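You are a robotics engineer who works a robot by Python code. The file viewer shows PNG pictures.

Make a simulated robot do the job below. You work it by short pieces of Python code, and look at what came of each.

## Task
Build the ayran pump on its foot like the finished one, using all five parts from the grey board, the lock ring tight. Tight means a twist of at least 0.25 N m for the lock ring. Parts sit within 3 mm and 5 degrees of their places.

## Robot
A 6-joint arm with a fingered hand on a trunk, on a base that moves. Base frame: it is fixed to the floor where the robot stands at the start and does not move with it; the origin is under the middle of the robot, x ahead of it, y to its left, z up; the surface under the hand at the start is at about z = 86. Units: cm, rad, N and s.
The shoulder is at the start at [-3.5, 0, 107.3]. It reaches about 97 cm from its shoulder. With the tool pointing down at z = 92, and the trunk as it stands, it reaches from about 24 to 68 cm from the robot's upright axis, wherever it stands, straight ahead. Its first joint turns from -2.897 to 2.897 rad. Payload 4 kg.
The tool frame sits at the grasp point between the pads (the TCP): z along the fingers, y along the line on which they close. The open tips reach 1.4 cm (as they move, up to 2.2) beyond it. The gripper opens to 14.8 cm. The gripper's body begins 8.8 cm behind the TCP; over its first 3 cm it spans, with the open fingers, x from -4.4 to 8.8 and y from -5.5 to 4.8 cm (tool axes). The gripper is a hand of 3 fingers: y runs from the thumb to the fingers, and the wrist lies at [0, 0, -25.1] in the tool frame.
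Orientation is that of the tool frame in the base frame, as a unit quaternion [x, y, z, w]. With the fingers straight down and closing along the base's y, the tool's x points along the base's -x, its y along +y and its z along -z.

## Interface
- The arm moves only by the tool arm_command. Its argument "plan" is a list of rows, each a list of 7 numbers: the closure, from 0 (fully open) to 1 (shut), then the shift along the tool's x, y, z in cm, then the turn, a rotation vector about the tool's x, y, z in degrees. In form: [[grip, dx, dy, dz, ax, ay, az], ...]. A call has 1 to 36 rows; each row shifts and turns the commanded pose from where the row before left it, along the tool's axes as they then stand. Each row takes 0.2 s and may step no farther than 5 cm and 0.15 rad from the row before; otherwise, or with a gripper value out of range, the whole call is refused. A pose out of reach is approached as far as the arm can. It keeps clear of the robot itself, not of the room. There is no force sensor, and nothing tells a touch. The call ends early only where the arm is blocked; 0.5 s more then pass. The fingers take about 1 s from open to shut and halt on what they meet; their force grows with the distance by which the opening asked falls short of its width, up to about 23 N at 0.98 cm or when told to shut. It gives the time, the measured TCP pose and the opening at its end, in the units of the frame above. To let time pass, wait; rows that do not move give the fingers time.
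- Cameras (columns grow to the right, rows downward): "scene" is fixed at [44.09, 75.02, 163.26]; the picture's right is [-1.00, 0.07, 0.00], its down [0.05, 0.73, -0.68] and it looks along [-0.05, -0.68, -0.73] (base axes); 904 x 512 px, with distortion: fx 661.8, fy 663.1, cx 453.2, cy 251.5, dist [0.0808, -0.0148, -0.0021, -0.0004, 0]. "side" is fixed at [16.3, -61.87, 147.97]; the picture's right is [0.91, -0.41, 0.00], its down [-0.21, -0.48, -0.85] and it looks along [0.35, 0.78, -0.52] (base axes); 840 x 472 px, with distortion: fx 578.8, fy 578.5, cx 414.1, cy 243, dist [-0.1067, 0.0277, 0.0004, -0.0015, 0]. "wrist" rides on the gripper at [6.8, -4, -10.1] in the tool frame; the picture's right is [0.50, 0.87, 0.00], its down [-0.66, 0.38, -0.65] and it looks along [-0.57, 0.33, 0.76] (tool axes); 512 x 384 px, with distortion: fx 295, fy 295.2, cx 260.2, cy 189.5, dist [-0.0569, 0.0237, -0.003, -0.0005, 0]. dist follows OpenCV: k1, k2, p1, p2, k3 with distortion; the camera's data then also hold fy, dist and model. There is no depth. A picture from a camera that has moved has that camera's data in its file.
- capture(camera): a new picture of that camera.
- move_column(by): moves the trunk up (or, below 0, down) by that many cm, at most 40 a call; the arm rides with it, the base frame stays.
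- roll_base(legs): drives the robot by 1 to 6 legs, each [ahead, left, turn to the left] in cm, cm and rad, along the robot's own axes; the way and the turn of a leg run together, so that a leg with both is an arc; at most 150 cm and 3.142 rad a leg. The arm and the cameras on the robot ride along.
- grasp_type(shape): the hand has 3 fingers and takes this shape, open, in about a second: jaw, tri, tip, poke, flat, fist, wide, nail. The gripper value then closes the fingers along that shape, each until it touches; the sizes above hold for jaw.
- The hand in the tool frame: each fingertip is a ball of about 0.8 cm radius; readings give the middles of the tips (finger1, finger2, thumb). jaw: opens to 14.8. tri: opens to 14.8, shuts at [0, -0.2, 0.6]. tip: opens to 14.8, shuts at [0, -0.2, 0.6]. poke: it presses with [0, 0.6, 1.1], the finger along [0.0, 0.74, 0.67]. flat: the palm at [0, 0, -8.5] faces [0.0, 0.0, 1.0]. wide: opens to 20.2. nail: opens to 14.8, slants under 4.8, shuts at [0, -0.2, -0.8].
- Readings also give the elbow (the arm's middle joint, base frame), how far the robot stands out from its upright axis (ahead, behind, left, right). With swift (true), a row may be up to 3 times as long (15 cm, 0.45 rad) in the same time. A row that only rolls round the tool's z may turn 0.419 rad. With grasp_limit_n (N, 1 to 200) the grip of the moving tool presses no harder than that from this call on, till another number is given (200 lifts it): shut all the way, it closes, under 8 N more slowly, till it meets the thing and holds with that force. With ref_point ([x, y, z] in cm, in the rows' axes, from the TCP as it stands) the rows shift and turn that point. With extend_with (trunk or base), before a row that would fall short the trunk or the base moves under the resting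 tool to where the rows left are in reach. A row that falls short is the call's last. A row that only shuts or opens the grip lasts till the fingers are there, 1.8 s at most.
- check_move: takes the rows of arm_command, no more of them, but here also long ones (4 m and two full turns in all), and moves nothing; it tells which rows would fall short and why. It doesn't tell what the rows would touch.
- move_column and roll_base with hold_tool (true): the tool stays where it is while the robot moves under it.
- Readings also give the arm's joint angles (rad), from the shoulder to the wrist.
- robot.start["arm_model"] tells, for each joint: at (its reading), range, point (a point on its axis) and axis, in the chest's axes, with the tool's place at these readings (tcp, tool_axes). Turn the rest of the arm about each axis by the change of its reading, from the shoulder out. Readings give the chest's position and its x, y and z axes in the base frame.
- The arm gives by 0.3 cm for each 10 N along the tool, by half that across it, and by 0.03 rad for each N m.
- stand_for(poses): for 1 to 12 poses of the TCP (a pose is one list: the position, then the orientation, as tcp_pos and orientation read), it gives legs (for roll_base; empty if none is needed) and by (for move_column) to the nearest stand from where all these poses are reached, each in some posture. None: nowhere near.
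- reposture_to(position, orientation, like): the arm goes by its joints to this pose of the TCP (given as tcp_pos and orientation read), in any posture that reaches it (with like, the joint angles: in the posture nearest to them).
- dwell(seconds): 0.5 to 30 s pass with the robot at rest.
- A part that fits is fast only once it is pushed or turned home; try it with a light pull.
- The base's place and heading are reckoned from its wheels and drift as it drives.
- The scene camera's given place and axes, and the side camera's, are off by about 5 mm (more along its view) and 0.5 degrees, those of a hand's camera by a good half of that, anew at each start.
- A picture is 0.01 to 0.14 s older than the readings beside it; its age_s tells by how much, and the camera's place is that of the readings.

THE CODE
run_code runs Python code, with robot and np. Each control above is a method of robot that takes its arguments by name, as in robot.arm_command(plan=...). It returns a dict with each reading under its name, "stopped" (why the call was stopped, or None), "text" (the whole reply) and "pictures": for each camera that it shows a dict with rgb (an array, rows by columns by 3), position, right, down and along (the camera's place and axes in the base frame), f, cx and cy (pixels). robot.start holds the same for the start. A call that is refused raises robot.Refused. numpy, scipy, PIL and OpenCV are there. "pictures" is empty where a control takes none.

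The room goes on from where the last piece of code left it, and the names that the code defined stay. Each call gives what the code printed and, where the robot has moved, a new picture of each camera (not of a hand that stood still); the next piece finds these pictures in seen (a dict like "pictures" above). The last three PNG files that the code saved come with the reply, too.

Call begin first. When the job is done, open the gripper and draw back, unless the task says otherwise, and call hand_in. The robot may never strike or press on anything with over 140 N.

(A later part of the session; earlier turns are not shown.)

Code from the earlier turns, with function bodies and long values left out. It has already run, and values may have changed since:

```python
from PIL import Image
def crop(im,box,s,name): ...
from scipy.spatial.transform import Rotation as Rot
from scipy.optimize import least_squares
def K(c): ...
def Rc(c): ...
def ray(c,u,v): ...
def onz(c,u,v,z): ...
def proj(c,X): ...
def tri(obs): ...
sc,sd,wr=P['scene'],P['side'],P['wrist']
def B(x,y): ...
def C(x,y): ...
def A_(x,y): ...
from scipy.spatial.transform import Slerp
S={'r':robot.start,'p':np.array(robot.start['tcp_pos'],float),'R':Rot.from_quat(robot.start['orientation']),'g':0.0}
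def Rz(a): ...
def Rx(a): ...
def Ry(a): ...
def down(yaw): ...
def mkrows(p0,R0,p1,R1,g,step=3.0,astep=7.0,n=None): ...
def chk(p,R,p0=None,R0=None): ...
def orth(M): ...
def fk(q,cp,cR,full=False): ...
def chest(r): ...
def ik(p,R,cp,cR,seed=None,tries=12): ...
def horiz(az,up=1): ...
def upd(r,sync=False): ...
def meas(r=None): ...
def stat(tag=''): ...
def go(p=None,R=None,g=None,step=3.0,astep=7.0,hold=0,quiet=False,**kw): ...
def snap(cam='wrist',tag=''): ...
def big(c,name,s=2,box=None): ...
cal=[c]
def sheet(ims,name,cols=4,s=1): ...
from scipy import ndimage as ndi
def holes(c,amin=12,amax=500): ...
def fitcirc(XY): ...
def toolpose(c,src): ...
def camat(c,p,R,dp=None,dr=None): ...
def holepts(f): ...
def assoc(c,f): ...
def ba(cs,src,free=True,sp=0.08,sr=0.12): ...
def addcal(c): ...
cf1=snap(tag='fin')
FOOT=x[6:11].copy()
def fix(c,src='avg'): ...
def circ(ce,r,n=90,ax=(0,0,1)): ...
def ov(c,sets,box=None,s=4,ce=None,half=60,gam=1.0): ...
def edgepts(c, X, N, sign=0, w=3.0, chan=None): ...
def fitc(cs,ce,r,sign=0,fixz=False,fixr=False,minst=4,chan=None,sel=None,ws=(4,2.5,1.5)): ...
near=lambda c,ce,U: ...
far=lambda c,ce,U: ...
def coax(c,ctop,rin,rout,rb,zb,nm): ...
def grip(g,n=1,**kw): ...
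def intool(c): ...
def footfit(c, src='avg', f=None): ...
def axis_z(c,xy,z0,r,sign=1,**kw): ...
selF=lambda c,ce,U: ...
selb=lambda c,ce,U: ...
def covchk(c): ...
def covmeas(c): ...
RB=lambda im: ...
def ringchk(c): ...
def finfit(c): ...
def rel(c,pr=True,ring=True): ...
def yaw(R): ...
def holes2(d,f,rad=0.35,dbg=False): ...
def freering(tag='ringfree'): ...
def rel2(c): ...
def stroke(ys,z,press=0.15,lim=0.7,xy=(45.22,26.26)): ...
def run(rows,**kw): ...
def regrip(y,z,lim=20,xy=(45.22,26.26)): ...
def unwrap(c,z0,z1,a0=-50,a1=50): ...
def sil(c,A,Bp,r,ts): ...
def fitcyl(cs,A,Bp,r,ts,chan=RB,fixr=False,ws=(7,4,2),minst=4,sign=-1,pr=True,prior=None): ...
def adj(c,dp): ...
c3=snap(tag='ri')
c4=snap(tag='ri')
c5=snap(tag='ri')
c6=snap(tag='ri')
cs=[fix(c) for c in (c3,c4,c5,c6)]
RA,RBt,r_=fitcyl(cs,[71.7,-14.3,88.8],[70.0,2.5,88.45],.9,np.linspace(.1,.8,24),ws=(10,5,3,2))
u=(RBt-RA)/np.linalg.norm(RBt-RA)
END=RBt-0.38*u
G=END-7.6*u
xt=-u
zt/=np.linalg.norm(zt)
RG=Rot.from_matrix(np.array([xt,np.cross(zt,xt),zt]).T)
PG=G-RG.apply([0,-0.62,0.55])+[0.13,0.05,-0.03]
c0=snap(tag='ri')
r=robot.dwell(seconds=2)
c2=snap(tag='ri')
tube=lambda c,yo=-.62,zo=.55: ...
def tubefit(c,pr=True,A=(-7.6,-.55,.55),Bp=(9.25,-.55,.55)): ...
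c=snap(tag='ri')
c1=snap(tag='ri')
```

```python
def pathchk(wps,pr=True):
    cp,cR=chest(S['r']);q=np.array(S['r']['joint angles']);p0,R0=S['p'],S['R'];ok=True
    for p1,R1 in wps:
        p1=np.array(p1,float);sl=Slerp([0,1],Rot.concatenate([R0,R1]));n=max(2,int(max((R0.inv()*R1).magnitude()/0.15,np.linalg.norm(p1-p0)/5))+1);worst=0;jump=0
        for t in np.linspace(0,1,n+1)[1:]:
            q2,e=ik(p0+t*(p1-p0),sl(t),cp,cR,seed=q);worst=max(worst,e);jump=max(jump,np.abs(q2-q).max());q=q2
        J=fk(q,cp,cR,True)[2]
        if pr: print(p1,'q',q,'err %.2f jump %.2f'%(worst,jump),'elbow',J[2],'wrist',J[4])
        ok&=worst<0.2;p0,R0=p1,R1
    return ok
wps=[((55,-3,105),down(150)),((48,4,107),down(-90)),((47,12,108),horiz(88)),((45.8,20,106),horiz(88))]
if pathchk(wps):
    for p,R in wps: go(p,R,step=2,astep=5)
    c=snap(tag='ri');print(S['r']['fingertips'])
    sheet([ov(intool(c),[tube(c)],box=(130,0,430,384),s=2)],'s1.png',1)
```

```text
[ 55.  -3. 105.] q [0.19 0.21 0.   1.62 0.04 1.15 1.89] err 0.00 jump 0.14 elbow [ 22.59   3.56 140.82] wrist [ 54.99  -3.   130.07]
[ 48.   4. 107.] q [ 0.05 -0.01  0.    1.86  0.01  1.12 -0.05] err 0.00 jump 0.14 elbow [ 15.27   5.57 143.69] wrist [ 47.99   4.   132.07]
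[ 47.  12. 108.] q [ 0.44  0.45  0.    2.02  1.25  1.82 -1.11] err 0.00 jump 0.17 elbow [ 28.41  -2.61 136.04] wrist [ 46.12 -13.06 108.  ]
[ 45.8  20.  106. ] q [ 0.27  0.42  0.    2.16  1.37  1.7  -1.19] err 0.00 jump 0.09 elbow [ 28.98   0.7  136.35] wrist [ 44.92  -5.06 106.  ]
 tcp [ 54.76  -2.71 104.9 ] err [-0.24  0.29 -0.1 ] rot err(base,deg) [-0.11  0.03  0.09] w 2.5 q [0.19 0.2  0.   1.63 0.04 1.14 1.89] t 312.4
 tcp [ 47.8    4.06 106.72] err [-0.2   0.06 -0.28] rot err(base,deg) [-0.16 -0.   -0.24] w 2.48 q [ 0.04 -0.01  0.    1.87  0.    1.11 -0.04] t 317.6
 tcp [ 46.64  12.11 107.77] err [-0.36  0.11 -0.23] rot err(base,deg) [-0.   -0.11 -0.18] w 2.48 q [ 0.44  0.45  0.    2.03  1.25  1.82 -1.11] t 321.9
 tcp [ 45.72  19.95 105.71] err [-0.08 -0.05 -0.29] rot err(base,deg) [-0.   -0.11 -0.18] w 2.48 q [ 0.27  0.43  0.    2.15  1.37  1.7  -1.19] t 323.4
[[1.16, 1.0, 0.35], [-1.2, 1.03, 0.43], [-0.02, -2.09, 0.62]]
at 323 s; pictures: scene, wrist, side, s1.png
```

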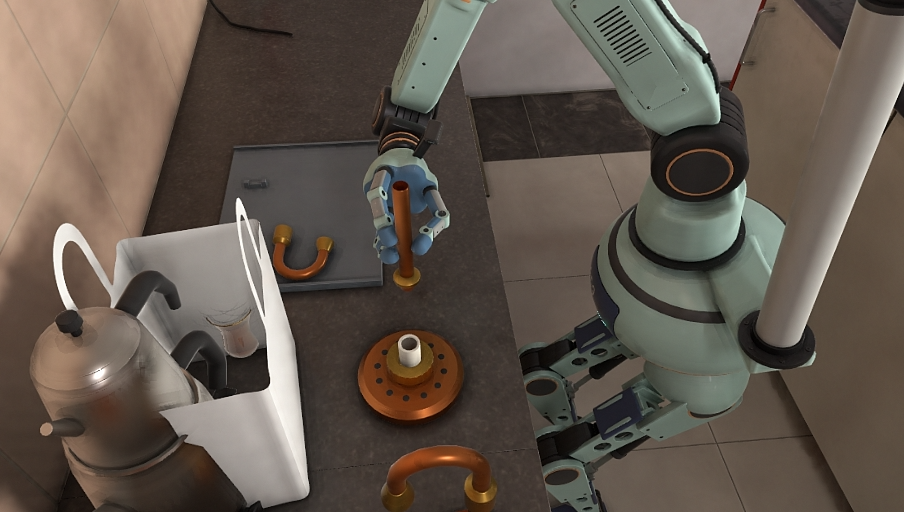

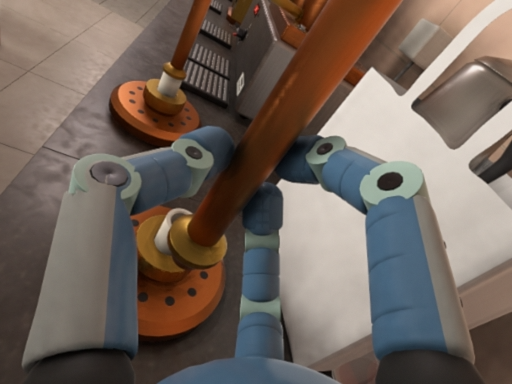

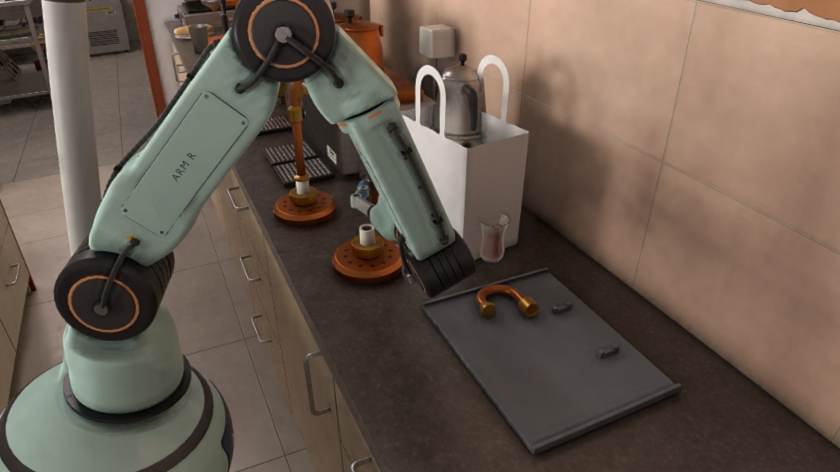

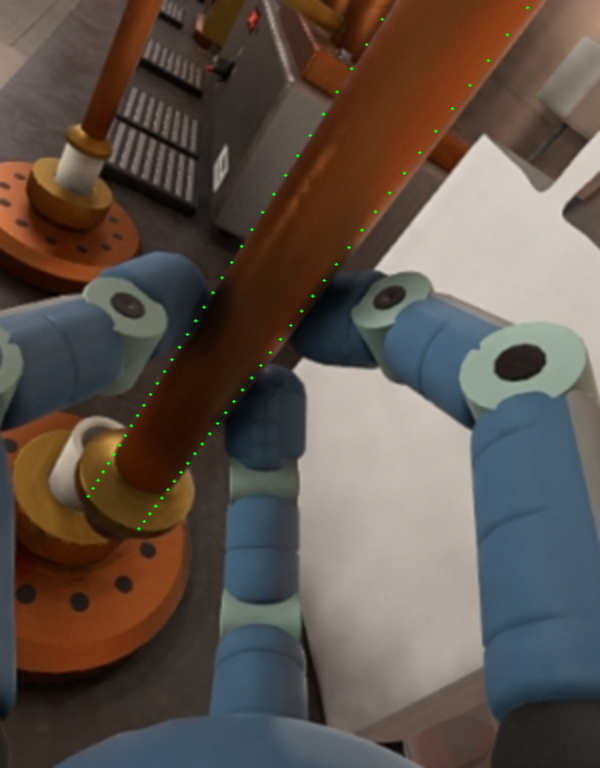

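```python
NECK=np.array([45.32,26.34,94.13])
Rh=horiz(88)
go(NECK+[0,0,3]-Rh.apply([-7.6,-.55,.5])+[0.1,0,0.28],Rh,step=1.5,quiet=True)
go(S['p']-[0,0,1.7],step=.8,hold=2)
cw=snap(tag='ri');cs=snap('scene');print(S['r']['fingertips'])
# scene calibration
f1=np.array([*FOOT]);
d0=fix(cal[0]);fo=least_squares(lambda x:(proj(d0,holepts([x[0],x[1],FOOT[2],FOOT[3],x[2]])[cal[0]['hi']])-cal[0]['h'][:,:2]).ravel(),[42,32,-9.5]).x;print('first foot',fo)
def sholes(c,f,sh):
    h=holes(c,5,80);uv=proj(c,holepts(f))+sh;D=np.linalg.norm(h[:,None,:2]-uv[None],axis=2);j=D.argmin(1);k=D.min(1)<6;return holepts(f)[j[k]],h[k,:2]
print(proj(sc,[[*FOOT[:2],88.55]]))
X1,U1=sholes(sc,[fo[0],fo[1],FOOT[2],FOOT[3],fo[2]],[-4,0]);X2,U2=sholes(cs,FOOT,[-4,0]);print(len(X1),len(X2))
X3=np.array([[68.75,-18.49,89.84],[60.67,-6.15,90.88],[55.15,-18.25,88.6]]);U3=np.array([C(332,133),C(583,381),C(817,157)])
def adjc(c,x):
    d=dict(c);M=Rot.from_rotvec(x[3:6],degrees=True).as_matrix()@Rc(c);d.update(position=np.array(c['position'])+x[:3],right=M[:,0],down=M[:,1],along=M[:,2]);return d
o=least_squares(lambda x:np.r_[((proj(adjc(sc,x),X1)-U1)/1.0).ravel(),((proj(adjc(sc,x),X2)-U2)/.3).ravel(),((proj(adjc(sc,x),X3)-U3)/.5).ravel(),x[:3]/.8,x[3:]/.5],np.zeros(6))
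SCX=o.x;print(SCX,o.fun.round(1))
ds=adjc(cs,SCX);dw=fix(cw);pt,Rt=toolpose(cw,'avg')
A=pt+Rt.apply([-7.6,-.55,.5]);Bp=pt+Rt.apply([9.25,-.55,.5]);u=(Bp-A)/16.85
def tsets(c,A,Bp):
    u=(Bp-A)/np.linalg.norm(Bp-A);return [sil(c,A,Bp,.9,np.linspace(0,1,20))[0],circ(A+1.55*u,1.68,30,u),circ(A,.9,16,u),circ(Bp,.9,16,u),circ(NECK,1.39,24),holepts(FOOT)]
Image.fromarray(ov(ds,tsets(ds,A,Bp),box=(360,220,460,400),s=6,gam=.8)).save('s1.png')
Image.fromarray(ov(dw,tsets(dw,A,Bp),box=(120,190,260,350),s=6,gam=.8)).save('s2.png')
```

```text
tcp [ 45.94  25.78 102.87] err [-0.01 -0.04 -0.44] rot err(base,deg) [-0.12 -0.23 -0.18] w 2.48 q [ 0.12  0.48  0.    2.18  1.5   1.61 -1.26] t 325.9
[[1.16, 1.0, 0.35], [-1.2, 1.03, 0.43], [-0.02, -2.09, 0.62]]
first foot [41.88 31.8  -9.95]
[[417.11 366.3 ]]
12 10
[-0.31 -0.29 -0.72 -0.21  0.31 -0.21] [-0.  -0.5 -0.1 -0.5  0.1 -0.4 -0.  -0.3 -0.1 -0.2 -0.1 -0.3 -0.1 -0.4 -0.2 -0.5 -0.  -0.4 -0.2 -0.5 -0.2 -0.4 -0.1 -0.4 -1.6  1.4  0.  -0.1  0.5 -0.1  0.   0.2  0.8
 -0.2 -0.2  0.1  0.2 -0.  -0.2  0.1  0.3  0.3  0.3 -0.   0.3 -0.   0.2  0.5 -0.1 -1.  -0.4 -0.4 -0.9 -0.4  0.6 -0.4]
at 326 s; pictures: scene, wrist, side, s1.png, s2.png
```

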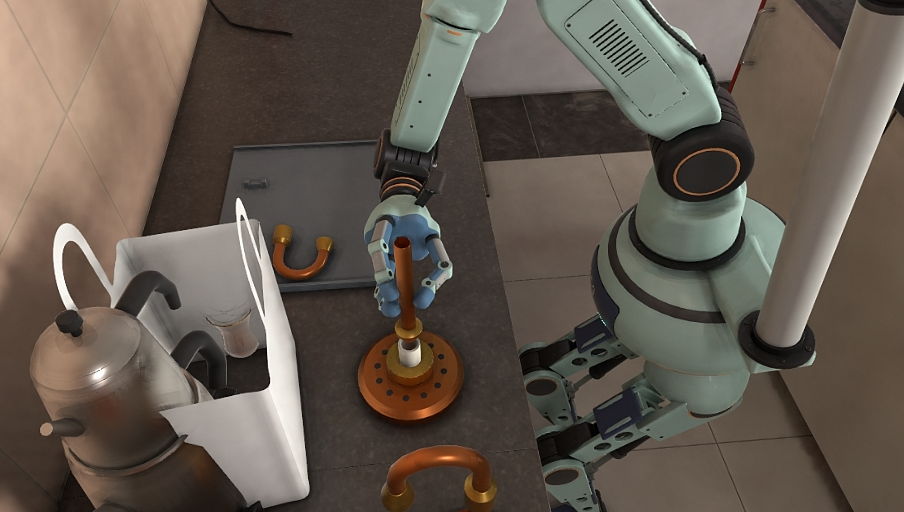

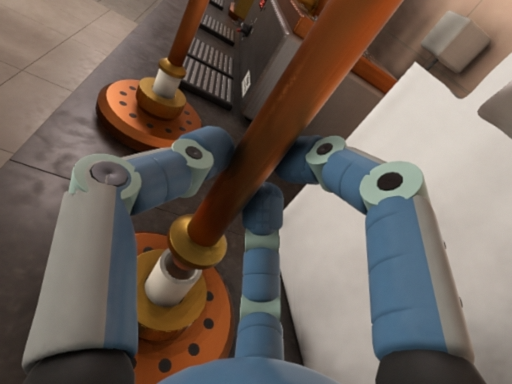

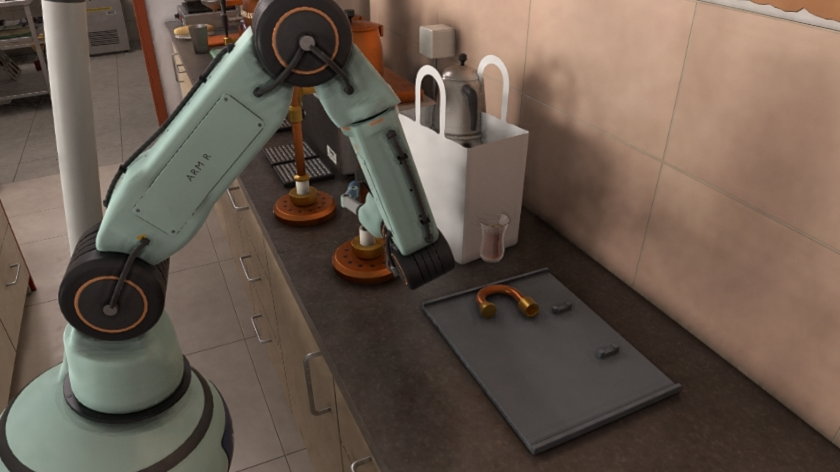

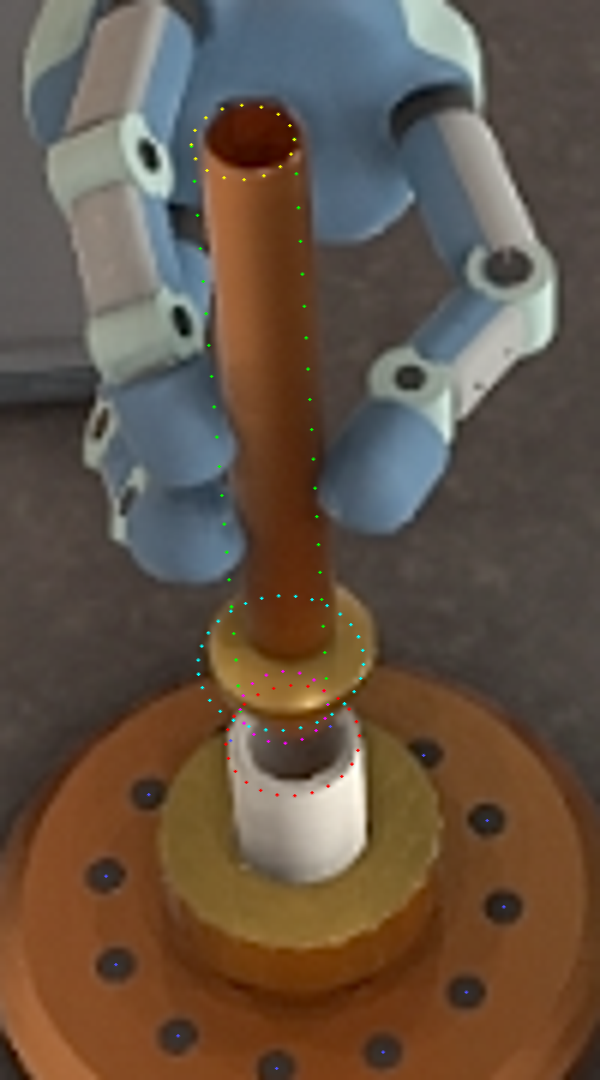

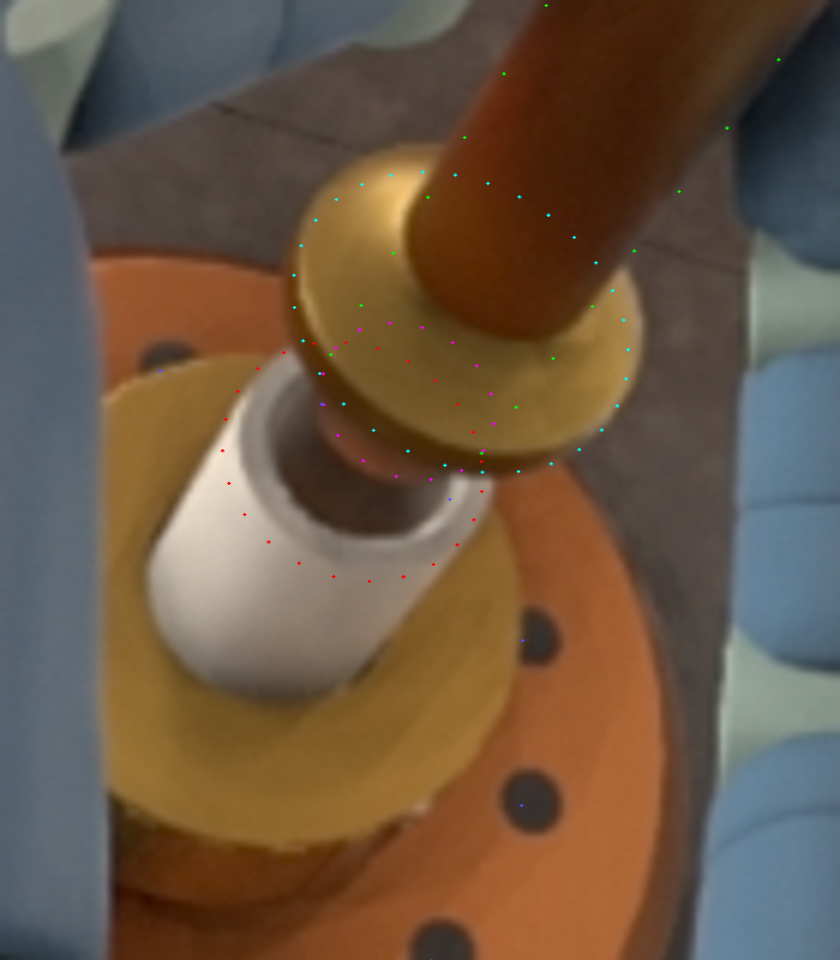

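```python
def rgbedge(c,X,N,w):
    im=c['rgb'].astype(float);u=proj(c,X);n=proj(c,X+0.02*N)-u;n/=np.linalg.norm(n,axis=1)[:,None]
    ts=np.arange(-w,w+.01,.1);pp=u[:,None,:]+ts[None,:,None]*n[:,None,:]
    if '_f' not in c: c['_f']=[ndi.gaussian_filter(np.sqrt(im[...,k]+4)*18,0.5) for k in range(3)]
    v=np.stack([ndi.map_coordinates(g,[pp[...,1],pp[...,0]],order=3,mode='nearest',prefilter=False) for g in c['_f']],-1)
    d=np.linalg.norm(np.gradient(v,.1,axis=1),axis=2);k=d.argmax(1);st=d.max(1)*((k>0)&(k<len(ts)-1))
    return pp[np.arange(len(X)),k],n,st
def arc(c,ce,r,ax,lo,hi,n=24):
    # angles from the side that faces the camera (0) to the far side (180)
    ax=np.array(ax,float);w=c['position']-ce;w=w-ax*(w@ax);w/=np.linalg.norm(w);v=np.cross(ax,w);a=np.radians(np.linspace(lo,hi,n))
    N=np.outer(np.cos(a),w)+np.outer(np.sin(a),v);return ce+r*N,N
def jointfit(model,x0,sig,ws=(3.5,2.5,1.5,1.2),minst=5,pr=True):
    x=np.array(x0,float)
    for w in ws:
        D=[]
        for c,X,N,wt in model(x):
            m,n,st=rgbedge(c,X,N,w);D.append((m,n,(st>minst)*wt))
        def res(y): return np.concatenate([((proj(c,X)-m)*n).sum(1)*k/0.35 for (c,X,N,wt),(m,n,k) in zip(model(y),D)]+[(y-x0)/sig])
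        o=least_squares(res,x,loss='soft_l1',f_scale=1);x=o.x
    if pr:
        print('fit',x.round(3).tolist());print(' sd',np.sqrt(np.diag(np.linalg.inv(o.jac.T@o.jac))).round(2).tolist())
        print(' resid',[(int((k>0).sum()),round(float(np.mean((((proj(c,X)-m)*n).sum(1))[k>0])),2) if (k>0).any() else None) for (c,X,N,wt),(m,n,k) in zip(model(x),D)])
    return x
def shiftc(c,dp):
    rgbedge(c,np.array([[45.,26,94]]),np.array([[1.,0,0]]),1) if '_f' not in c else None
    d=dict(c);d['position']=c['position']+dp;return d
ZU=np.array([0,0,1.])
def holering(c,js,f=FOOT):
    H=holepts(f)[js];U=circ([0,0,0],1,10);return np.concatenate([h+.41*U for h in H]),np.tile(U,(len(H),1))
def visholes(c,box):
    uv=proj(c,holepts(FOOT));return [j for j in range(12) if box(uv[j])]
def riserfit(cw,cs,tip=True,name='s1.png'):
    ds=adjc(cs,SCX);dw=fix(cw);pt,Rt=toolpose(cw,'avg');A0=pt+Rt.apply([-7.6,-.55,.5]);u0=Rt.apply([1,0,0])
    ds=shiftc(ds,0);dw=shiftc(dw,0)
    js=[j for j in range(12) if (holepts(FOOT)[j,1]-FOOT[1])>-2.3]
    uvw=proj(dw,holepts(FOOT));jw=[j for j in range(12) if 150<uvw[j,0]<236 and 315<uvw[j,1]<366]
    def model(x):
        A=A0+x[:3];u=Rot.from_rotvec([x[3],x[4],0],degrees=True).apply(u0);Bp=A+16.85*u
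        w=shiftc(dw,x[5:8]);s=shiftc(ds,[x[8],x[9],0]);NK=NECK+[0,0,0]
        M=[(s,*sil(s,A,Bp,.9,np.r_[np.linspace(.62,.95,12),np.linspace(.22,.33,4)]),1),(s,*arc(s,Bp,.88,u,100,260,12),1),
           (s,*arc(s,A+1.88*u,1.68,u,80,130,6),1),(s,*arc(s,A+1.88*u,1.68,u,230,280,6),1),(s,*arc(s,A+1.53*u,1.68,u,-75,75,12),1),
           (s,*holering(s,js),.5),(s,*sil(s,NK-[0,0,2.6],NK,1.385,np.linspace(.2,.9,6)),1),
           (w,*sil(w,A,Bp,.9,np.r_[np.linspace(.18,.28,5),np.linspace(.6,.78,8)]),.7),(w,*arc(w,A+1.53*u,1.68,u,-75,75,16),1),(w,*arc(w,A+1.88*u,1.68,u,90,130,6),1),(w,*arc(w,A+1.88*u,1.68,u,230,270,6),1),
           (w,*sil(w,NK-[0,0,2.6],NK,1.385,np.linspace(.2,.9,8)),1),(w,*arc(w,NK-[0,0,3.02],2.98,ZU,-25,70,14),1),(w,*holering(w,jw),.7)]
        if tip: M+=[(w,*arc(w,A,.88,u,-40,40,8),1),(w,*arc(w,NK,1.385,ZU,-70,70,12),1)]
        return M
    x=jointfit(model,np.zeros(10),np.array([.5,.5,.5,3,3,.3,.3,.3,.1,.1]))
    M=model(x);A=A0+x[:3];u=Rot.from_rotvec([x[3],x[4],0],degrees=True).apply(u0)
    print('tip-neck',(A-NECK).round(3),'tilt(deg x,y lean)',np.degrees(u[:2]).round(2),'tip in tool',Rt.inv().apply(A-pt-x[5:8]).round(2))
    a=ov(M[0][0],[m[1] for m in M[:7]],box=(350,225,470,400),s=5,gam=.8);b=ov(M[7][0],[m[1] for m in M[7:]],box=(125,195,245,370),s=5,gam=.8)
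    sheet([a,b],name,2);return A,u
A,u=riserfit(cw,cs)
```

```text
fit [-0.237, -0.333, 0.114, -1.024, 0.495, -0.064, -0.006, -0.23, 0.03, -0.003]
 sd [0.01, 0.02, 0.03, 0.14, 0.06, 0.01, 0.02, 0.03, 0.01, 0.02]
 resid [(31, -0.08), (11, 0.35), (6, 0.32), (6, 0.09), (11, 0.39), (80, -0.02), (12, -0.15), (23, 0.17), (14, 0.17), (6, -0.1), (6, -0.2), (16, -0.02), (9, 0.23), (30, -0.03), (7, -0.09), (9, -0.06)]
tip-neck [-0.11 -0.32  1.31] tilt(deg x,y lean) [0.33 1.11] tip in tool [-7.26 -0.71  0.17]
at 326 s; pictures: s1.png
```

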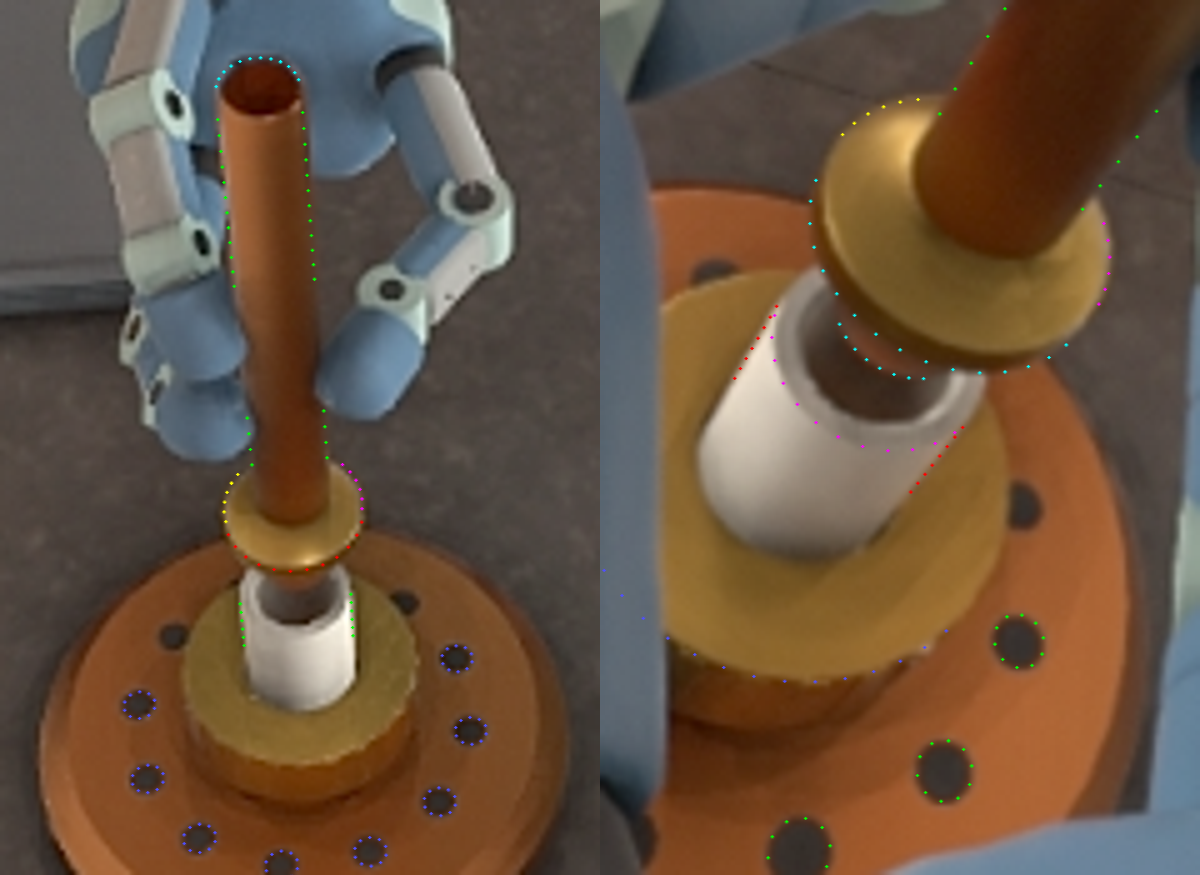

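```python
def correct(tiptool,dxyz,lean,**kw):
    tip=S['p']+S['R'].apply(tiptool)
    dR=Rot.from_rotvec([lean[1],-lean[0],0],degrees=True)   # takes the lean out
    Rn=dR*S['R'];return go(tip+np.array(dxyz)-Rn.apply(tiptool),Rn,**kw)
TIP=np.array([-7.4,-.65,.3])
correct(TIP,[.11,.30,-.8],[.33,.9],step=.4,hold=2)
cw=snap(tag='ri');cs=snap('scene');A,u=riserfit(cw,cs)
```

```text
tcp [ 45.81  26.01 102.15] err [-0.21  0.01 -0.36] rot err(base,deg) [-0.11 -0.37 -0.18] w 2.48 q [ 0.12  0.52  0.    2.18  1.5   1.63 -1.3 ] t 327.1
fit [-0.11, -0.284, -0.051, -0.799, 0.415, 0.043, -0.005, -0.329, 0.021, -0.007]
 sd [0.01, 0.02, 0.02, 0.13, 0.05, 0.01, 0.02, 0.03, 0.01, 0.02]
 resid [(28, -0.15), (10, 0.09), (6, -0.27), (6, -0.1), (6, 0.29), (80, -0.01), (12, -0.17), (24, 0.08), (15, 0.09), (6, -0.15), (5, -0.1), (16, -0.01), (10, 0.23), (20, -0.04), (8, -0.13), (12, -0.03)]
tip-neck [0.03 0.02 0.4 ] tilt(deg x,y lean) [-0.31 -0.02] tip in tool [-7.32 -0.69  0.22]
at 327 s; pictures: scene, wrist, side, s1.png
```

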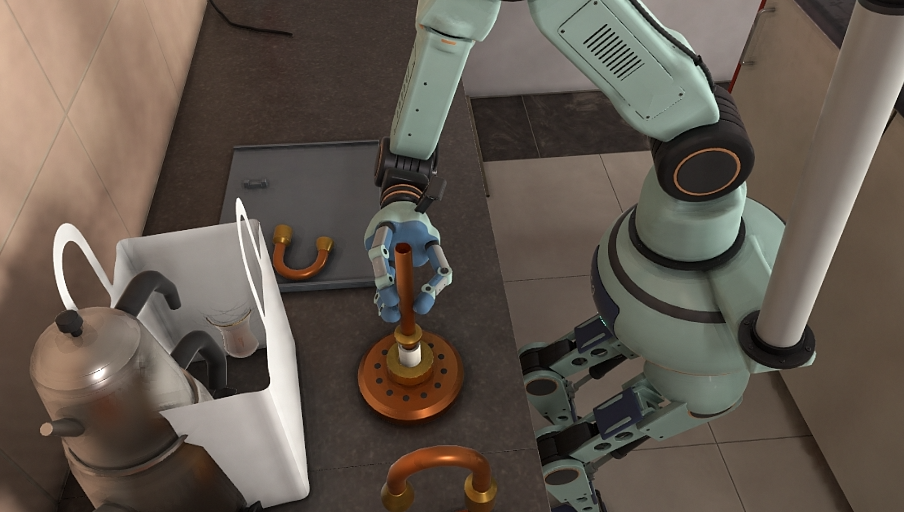

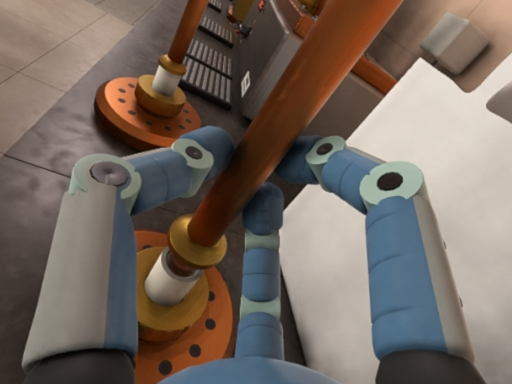

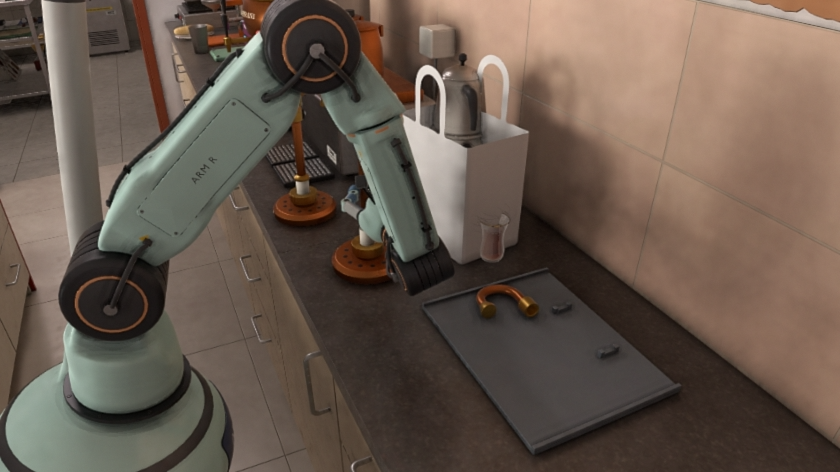

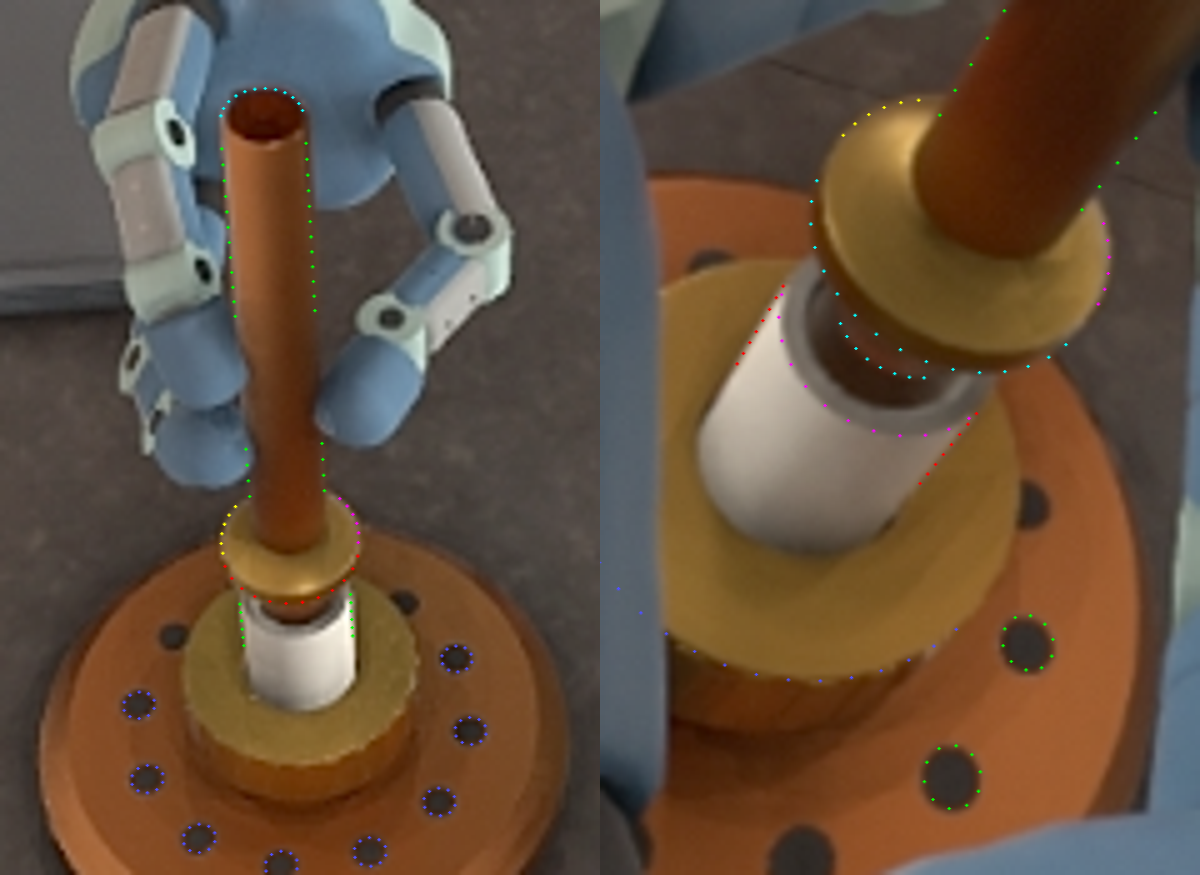

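```python
for i,dz in enumerate([-.7,-.5]):
    correct(TIP,[-.03*(i==0),-.02*(i==0),dz],[-.15*(i==0),0],step=.25,hold=2)
    cw=snap(tag='ri');cs=snap('scene');A,u=riserfit(cw,cs,tip=False,name='s%d.png'%(i+1));print(S['r']['fingertips'])
    if abs(u[0])>.035 or abs(u[1])>.035: break
```

```text
tcp [ 45.88  26.   101.32] err [-0.13  0.02 -0.49] rot err(base,deg) [ 0.07 -0.01 -0.  ] w 2.48 q [ 0.12  0.53  0.    2.17  1.5   1.63 -1.31] t 328.2
fit [-0.06, -0.135, 0.188, -0.653, 0.236, 0.028, -0.01, -0.186, 0.04, -0.011]
 sd [0.01, 0.03, 0.04, 0.21, 0.08, 0.01, 0.02, 0.04, 0.01, 0.02]
 resid [(29, -0.03), (12, 0.38), (4, -0.7), (5, 0.13), (7, 0.1), (80, -0.01), (11, -0.06), (26, -0.09), (15, -0.01), (2, 0.63), (1, 0.88), (15, 0.08), (11, 0.2), (30, -0.08)]
tip-neck [ 0.05  0.18 -0.14] tilt(deg x,y lean) [ 0.06 -0.32] tip in tool [-7.22 -0.63  0.38]
[[1.16, 1.0, 0.35], [-1.2, 1.03, 0.43], [-0.02, -2.09, 0.62]]
 tcp [ 45.69  26.   101.11] err [-0.32  0.02 -0.2 ] rot err(base,deg) [-0.04 -0.01 -0.01] w 2.48 q [ 0.12  0.54  0.    2.17  1.5   1.62 -1.32] t 329.0
fit [0.112, -0.032, 0.017, -0.013, 0.074, 0.154, 0.077, -0.362, 0.046, -0.014]
 sd [0.01, 0.02, 0.03, 0.17, 0.07, 0.01, 0.02, 0.05, 0.01, 0.02]
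 resid [(26, 0.1), (9, 0.21), (5, -0.76), (5, -0.07), (10, -0.02), (80, -0.01), (12, 0.06), (19, -0.13), (16, -0.04), (2, 0.57), (1, 0.89), (13, 0.02), (12, 0.34), (30, -0.05)]
tip-neck [ 0.02  0.2  -0.56] tilt(deg x,y lean) [-0.1  -0.83] tip in tool [-7.22 -0.59  0.4 ]
[[1.16, 1.0, 0.35], [-1.2, 1.03, 0.43], [-0.02, -2.09, 0.62]]
at 329 s; pictures: scene, wrist, side, s1.png, s2.png
```

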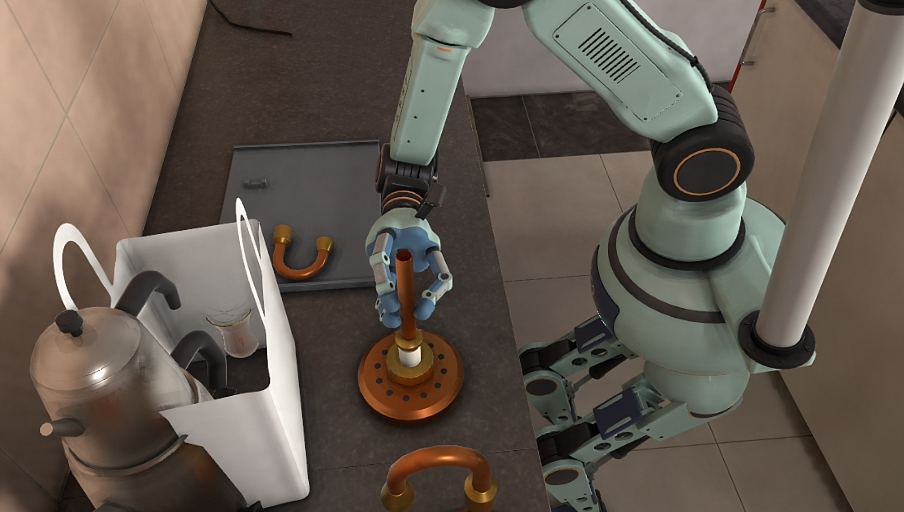

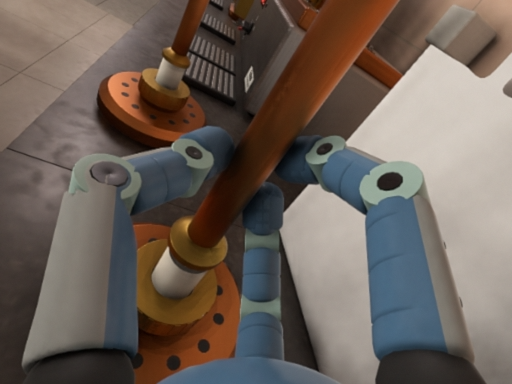

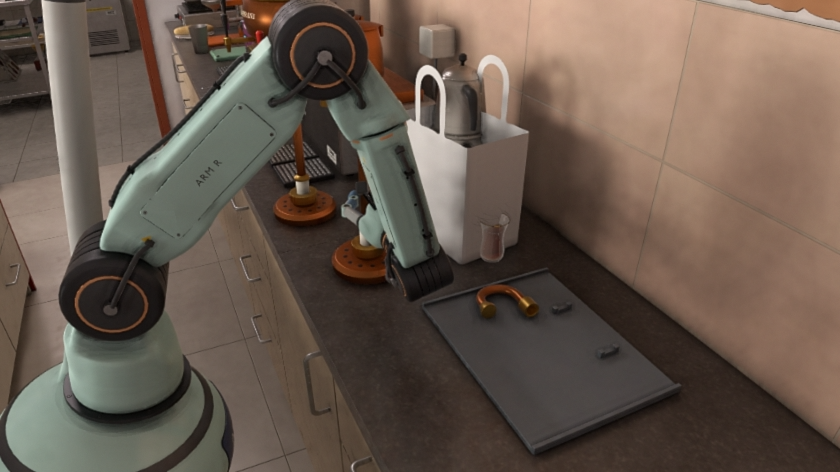

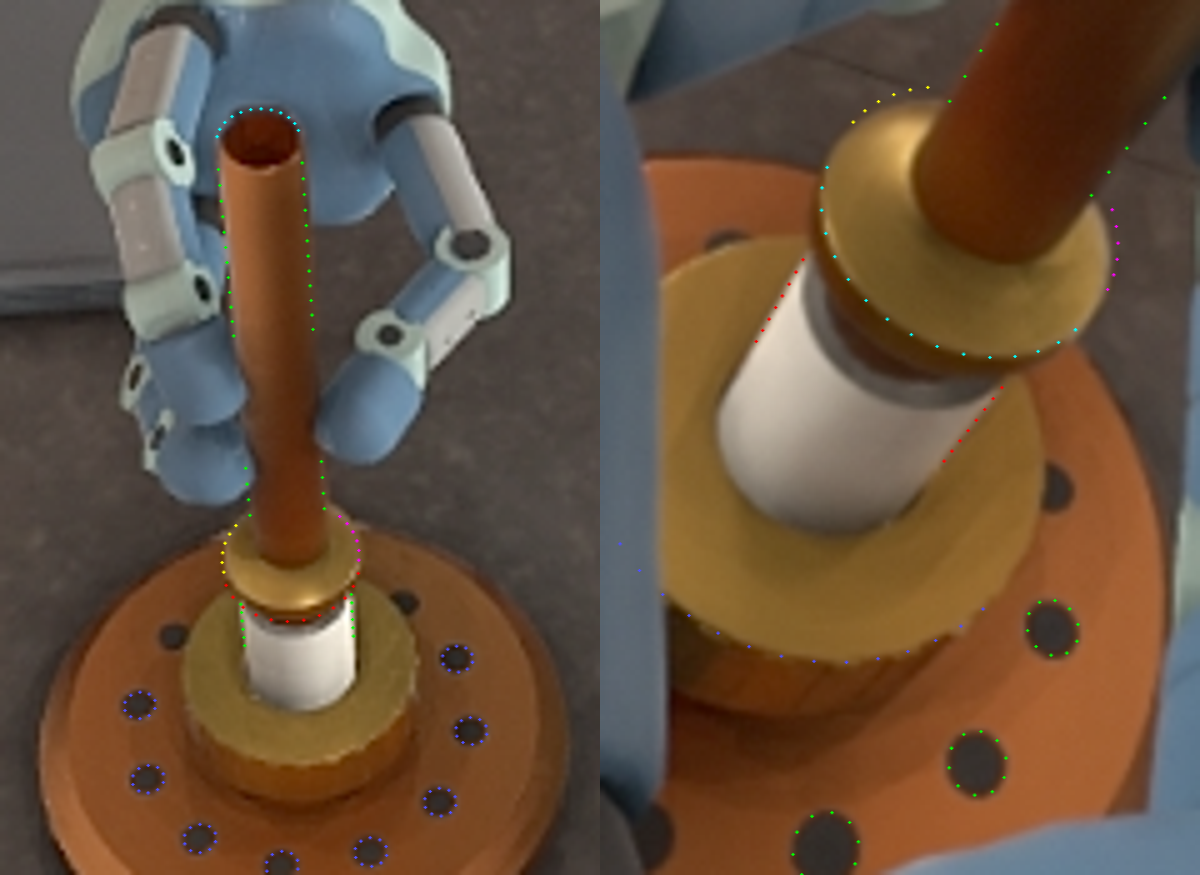

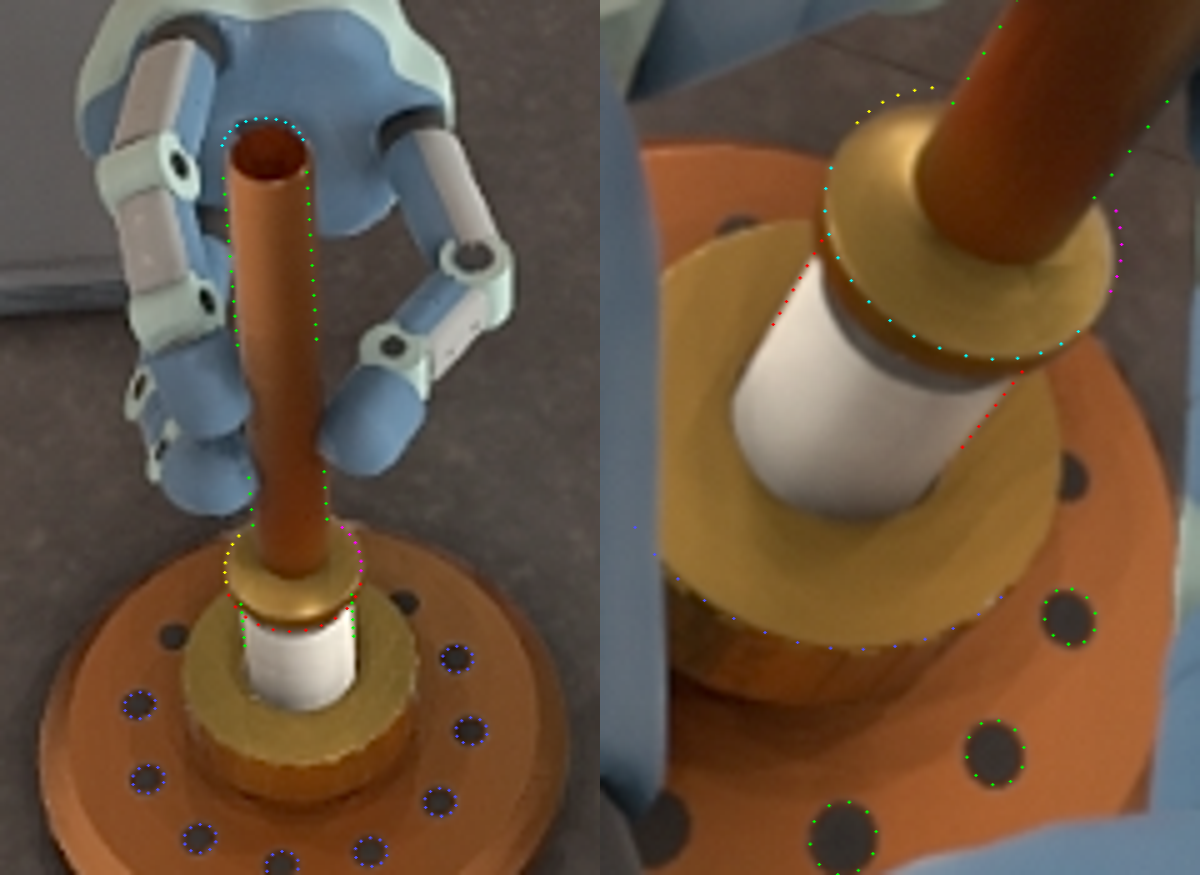

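```python
ims=[]
for i,dz in enumerate([-.4,-.35,-.3]):
    correct(TIP,[0.04*(i==0),0,dz],[0,0],step=.2,hold=2)
    cw=snap(tag='ri');cs=snap('scene');print(S['r']['fingertips'])
    ims.append(np.vstack([ov(cs,[],box=(365,300,455,390),s=5,gam=.8),ov(cw,[],box=(145,210,235,300),s=5,gam=.8)]))
sheet(ims,'s1.png',3)
```

```text
tcp [ 45.93  26.05 100.64] err [-0.12  0.07 -0.27] rot err(base,deg) [-0.1   0.05 -0.06] w 2.48 q [ 0.12  0.56  0.    2.17  1.5   1.62 -1.32] t 330.1
[[1.16, 1.0, 0.35], [-1.2, 1.03, 0.43], [-0.02, -2.09, 0.62]]
 tcp [ 45.84  26.03 100.27] err [-0.21  0.05 -0.29] rot err(base,deg) [-0.04 -0.01 -0.01] w 2.48 q [ 0.12  0.56  0.    2.16  1.5   1.62 -1.33] t 331.0
[[1.16, 1.0, 0.35], [-1.2, 1.03, 0.43], [-0.02, -2.09, 0.62]]
 tcp [ 45.86  26.03 100.1 ] err [-0.19  0.05 -0.16] rot err(base,deg) [ 0.02  0.05 -0.06] w 2.47 q [ 0.12  0.57  0.    2.16  1.5   1.62 -1.33] t 332.0
[[1.26, 1.02, 0.47], [-1.04, 0.93, 0.44], [-0.02, -2.09, 0.62]]
at 332 s; pictures: scene, wrist, side, s1.png
```

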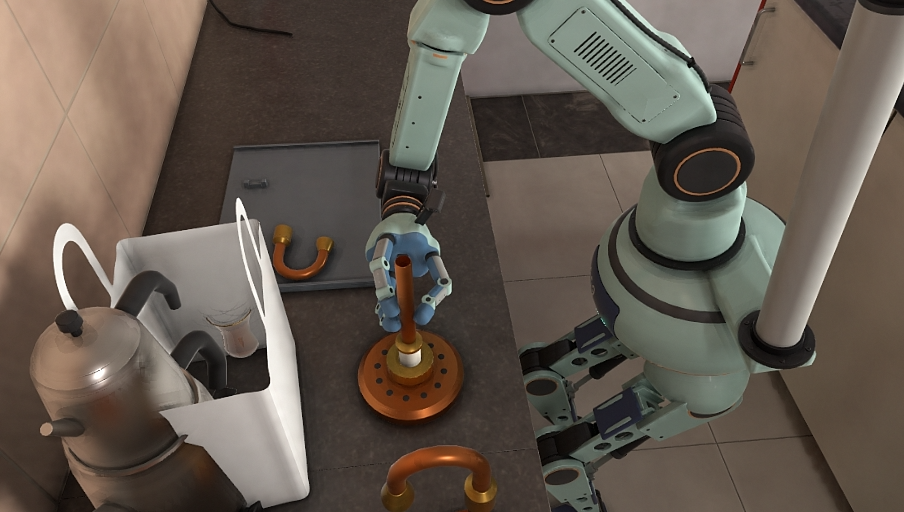

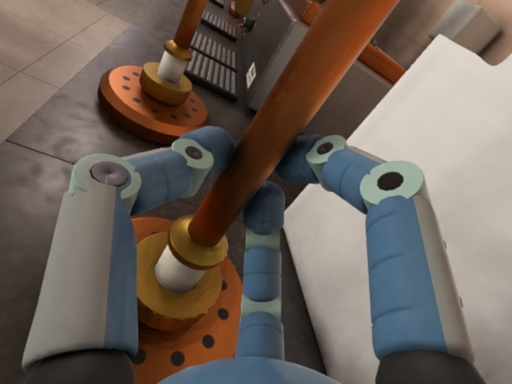

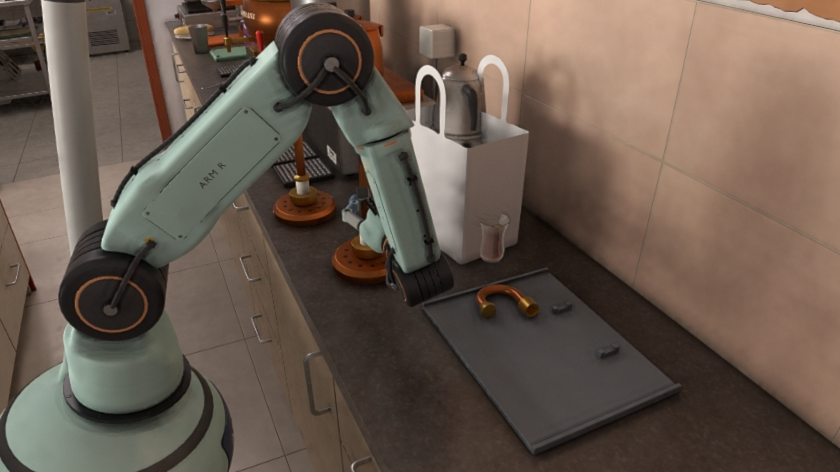

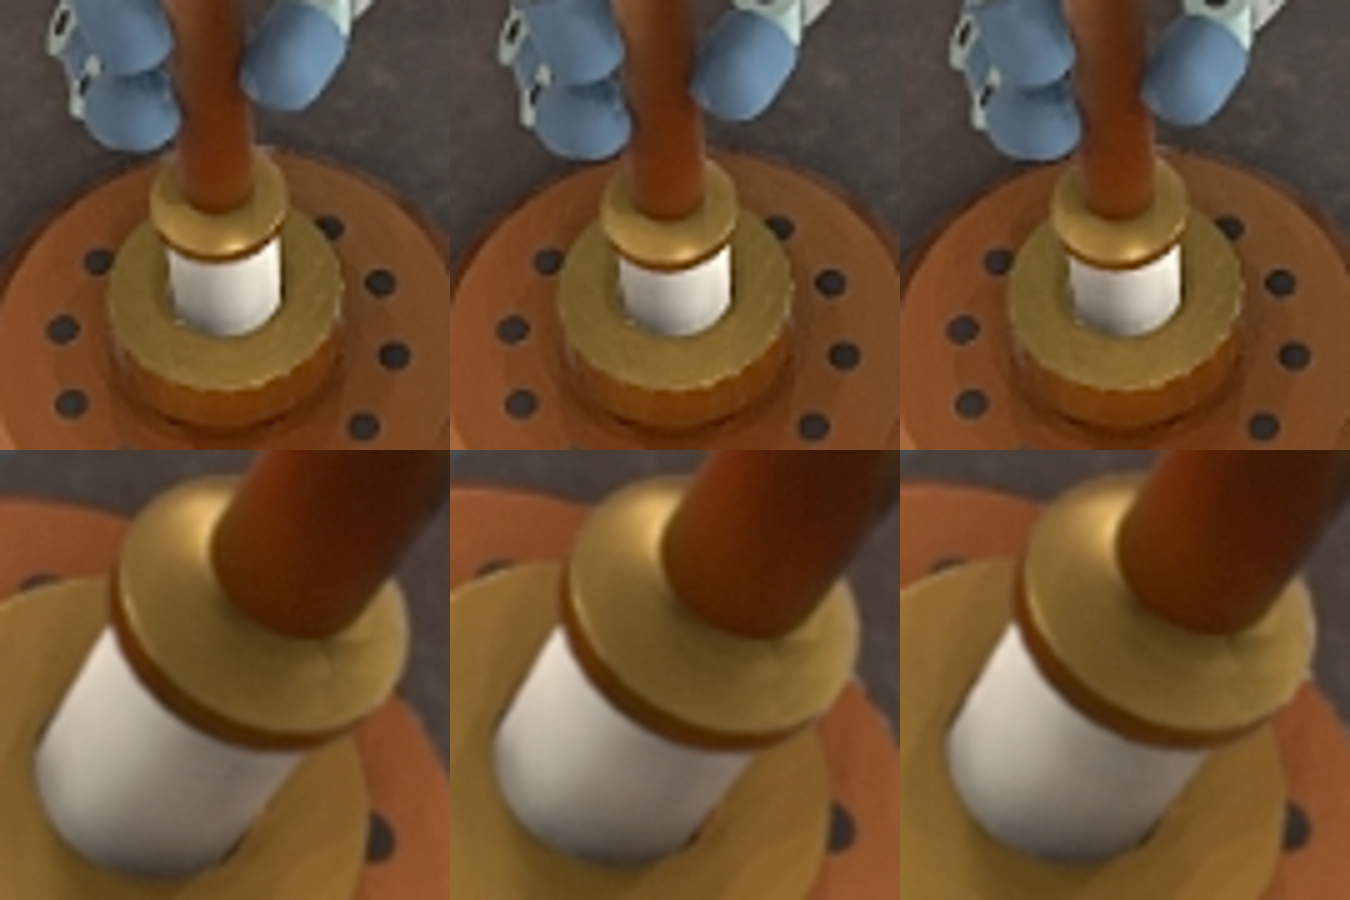

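```python
def collarfit(d,g,name=None,z0=5.6,extra=True):
    # g: x,y,z(holes),phase of a foot ; fits camera shift and the height of the collar's lower face over the holes
    d=shiftc(d,0);f=np.array([g[0],g[1],g[2],FOOT[3],g[3]]);O=np.array(g[:3])
    def model(x):
        w=shiftc(d,x[:3]);Cc=O+[x[4],x[5],x[3]]
        return [(w,*arc(w,O+[0,0,2.56],2.98,ZU,-30,70,16),1),(w,*sil(w,O+[x[4],x[5],3],O+[x[4],x[5],5],1.385,np.linspace(0,.8,6)),1),
                (w,*arc(w,Cc,1.68,ZU,-50,50,14),1),(w,*arc(w,Cc+[0,0,.35],1.68,ZU,90,125,6),1),(w,*arc(w,Cc+[0,0,.35],1.68,ZU,235,270,6),1)]+([(w,*holering(w,extra,f),.7)] if extra is not True else [])
    x=jointfit(model,np.array([0,0,0,z0,0,0]),np.array([.2,.2,.2,.5,.03,.03]),ws=(2,1.5,1.2,1.2));M=model(x)
    return ov(M[0][0],[m[1] for m in M],ce=O+[0,0,4],half=50,s=6,gam=.8)
ims=[]
for c in [cf1,cal[3]]:
    d,g=finfit(c);uv=proj(d,holepts([*g[:3],FOOT[3],g[3]]));js=list(np.argsort(uv[:,1])[:5]);ims.append(collarfit(d,g,extra=js))
dw=fix(cw);dw=shiftc(dw,[0.05,0,-.3]);uvw=proj(dw,holepts(FOOT));jw=[j for j in range(12) if 150<uvw[j,0]<232 and 305<uvw[j,1]<366]
ims.append(collarfit(dw,[*FOOT[:3],FOOT[4]],extra=jw))
ims.append(collarfit(adjc(cs,SCX),[*FOOT[:3],FOOT[4]],extra=[j for j in range(12) if (holepts(FOOT)[j,1]-FOOT[1])>-2.3]))
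sheet(ims,'s1.png',2)
```

```text
fin [39.584, 51.948, 88.314, 1.515] 6 0.09
fit [0.014, 0.195, -0.219, 5.773, 0.007, -0.008]
 sd [0.01, 0.07, 0.08, 0.04, 0.01, 0.03]
 resid [(16, -0.01), (11, -0.2), (14, -0.05), (5, -0.19), (6, 0.08), (50, 0.12)]
fin [39.5, 51.861, 88.546, 0.635] 3 0.12
fit [-0.045, 0.05, -0.002, 5.702, -0.01, -0.01]
 sd [0.02, 0.07, 0.04, 0.03, 0.01, 0.03]
 resid [(15, 0.19), (12, 0.14), (14, -0.05), (6, -0.21), (4, -0.41), (50, 0.01)]
fit [-0.011, 0.022, 0.07, 5.739, -0.01, -0.107]
 sd [0.02, 0.03, 0.06, 0.06, 0.02, 0.04]
 resid [(12, -0.01), (12, 0.13), (14, -0.04), (6, -0.35), (6, -0.1), (30, -0.06)]
fit [0.008, -0.103, -0.119, 5.789, -0.024, 0.003]
 sd [0.01, 0.09, 0.14, 0.06, 0.01, 0.03]
 resid [(16, -0.39), (12, 0.11), (12, -0.07), (6, -0.15), (6, -0.37), (80, -0.02)]
at 332 s; pictures: s1.png
```

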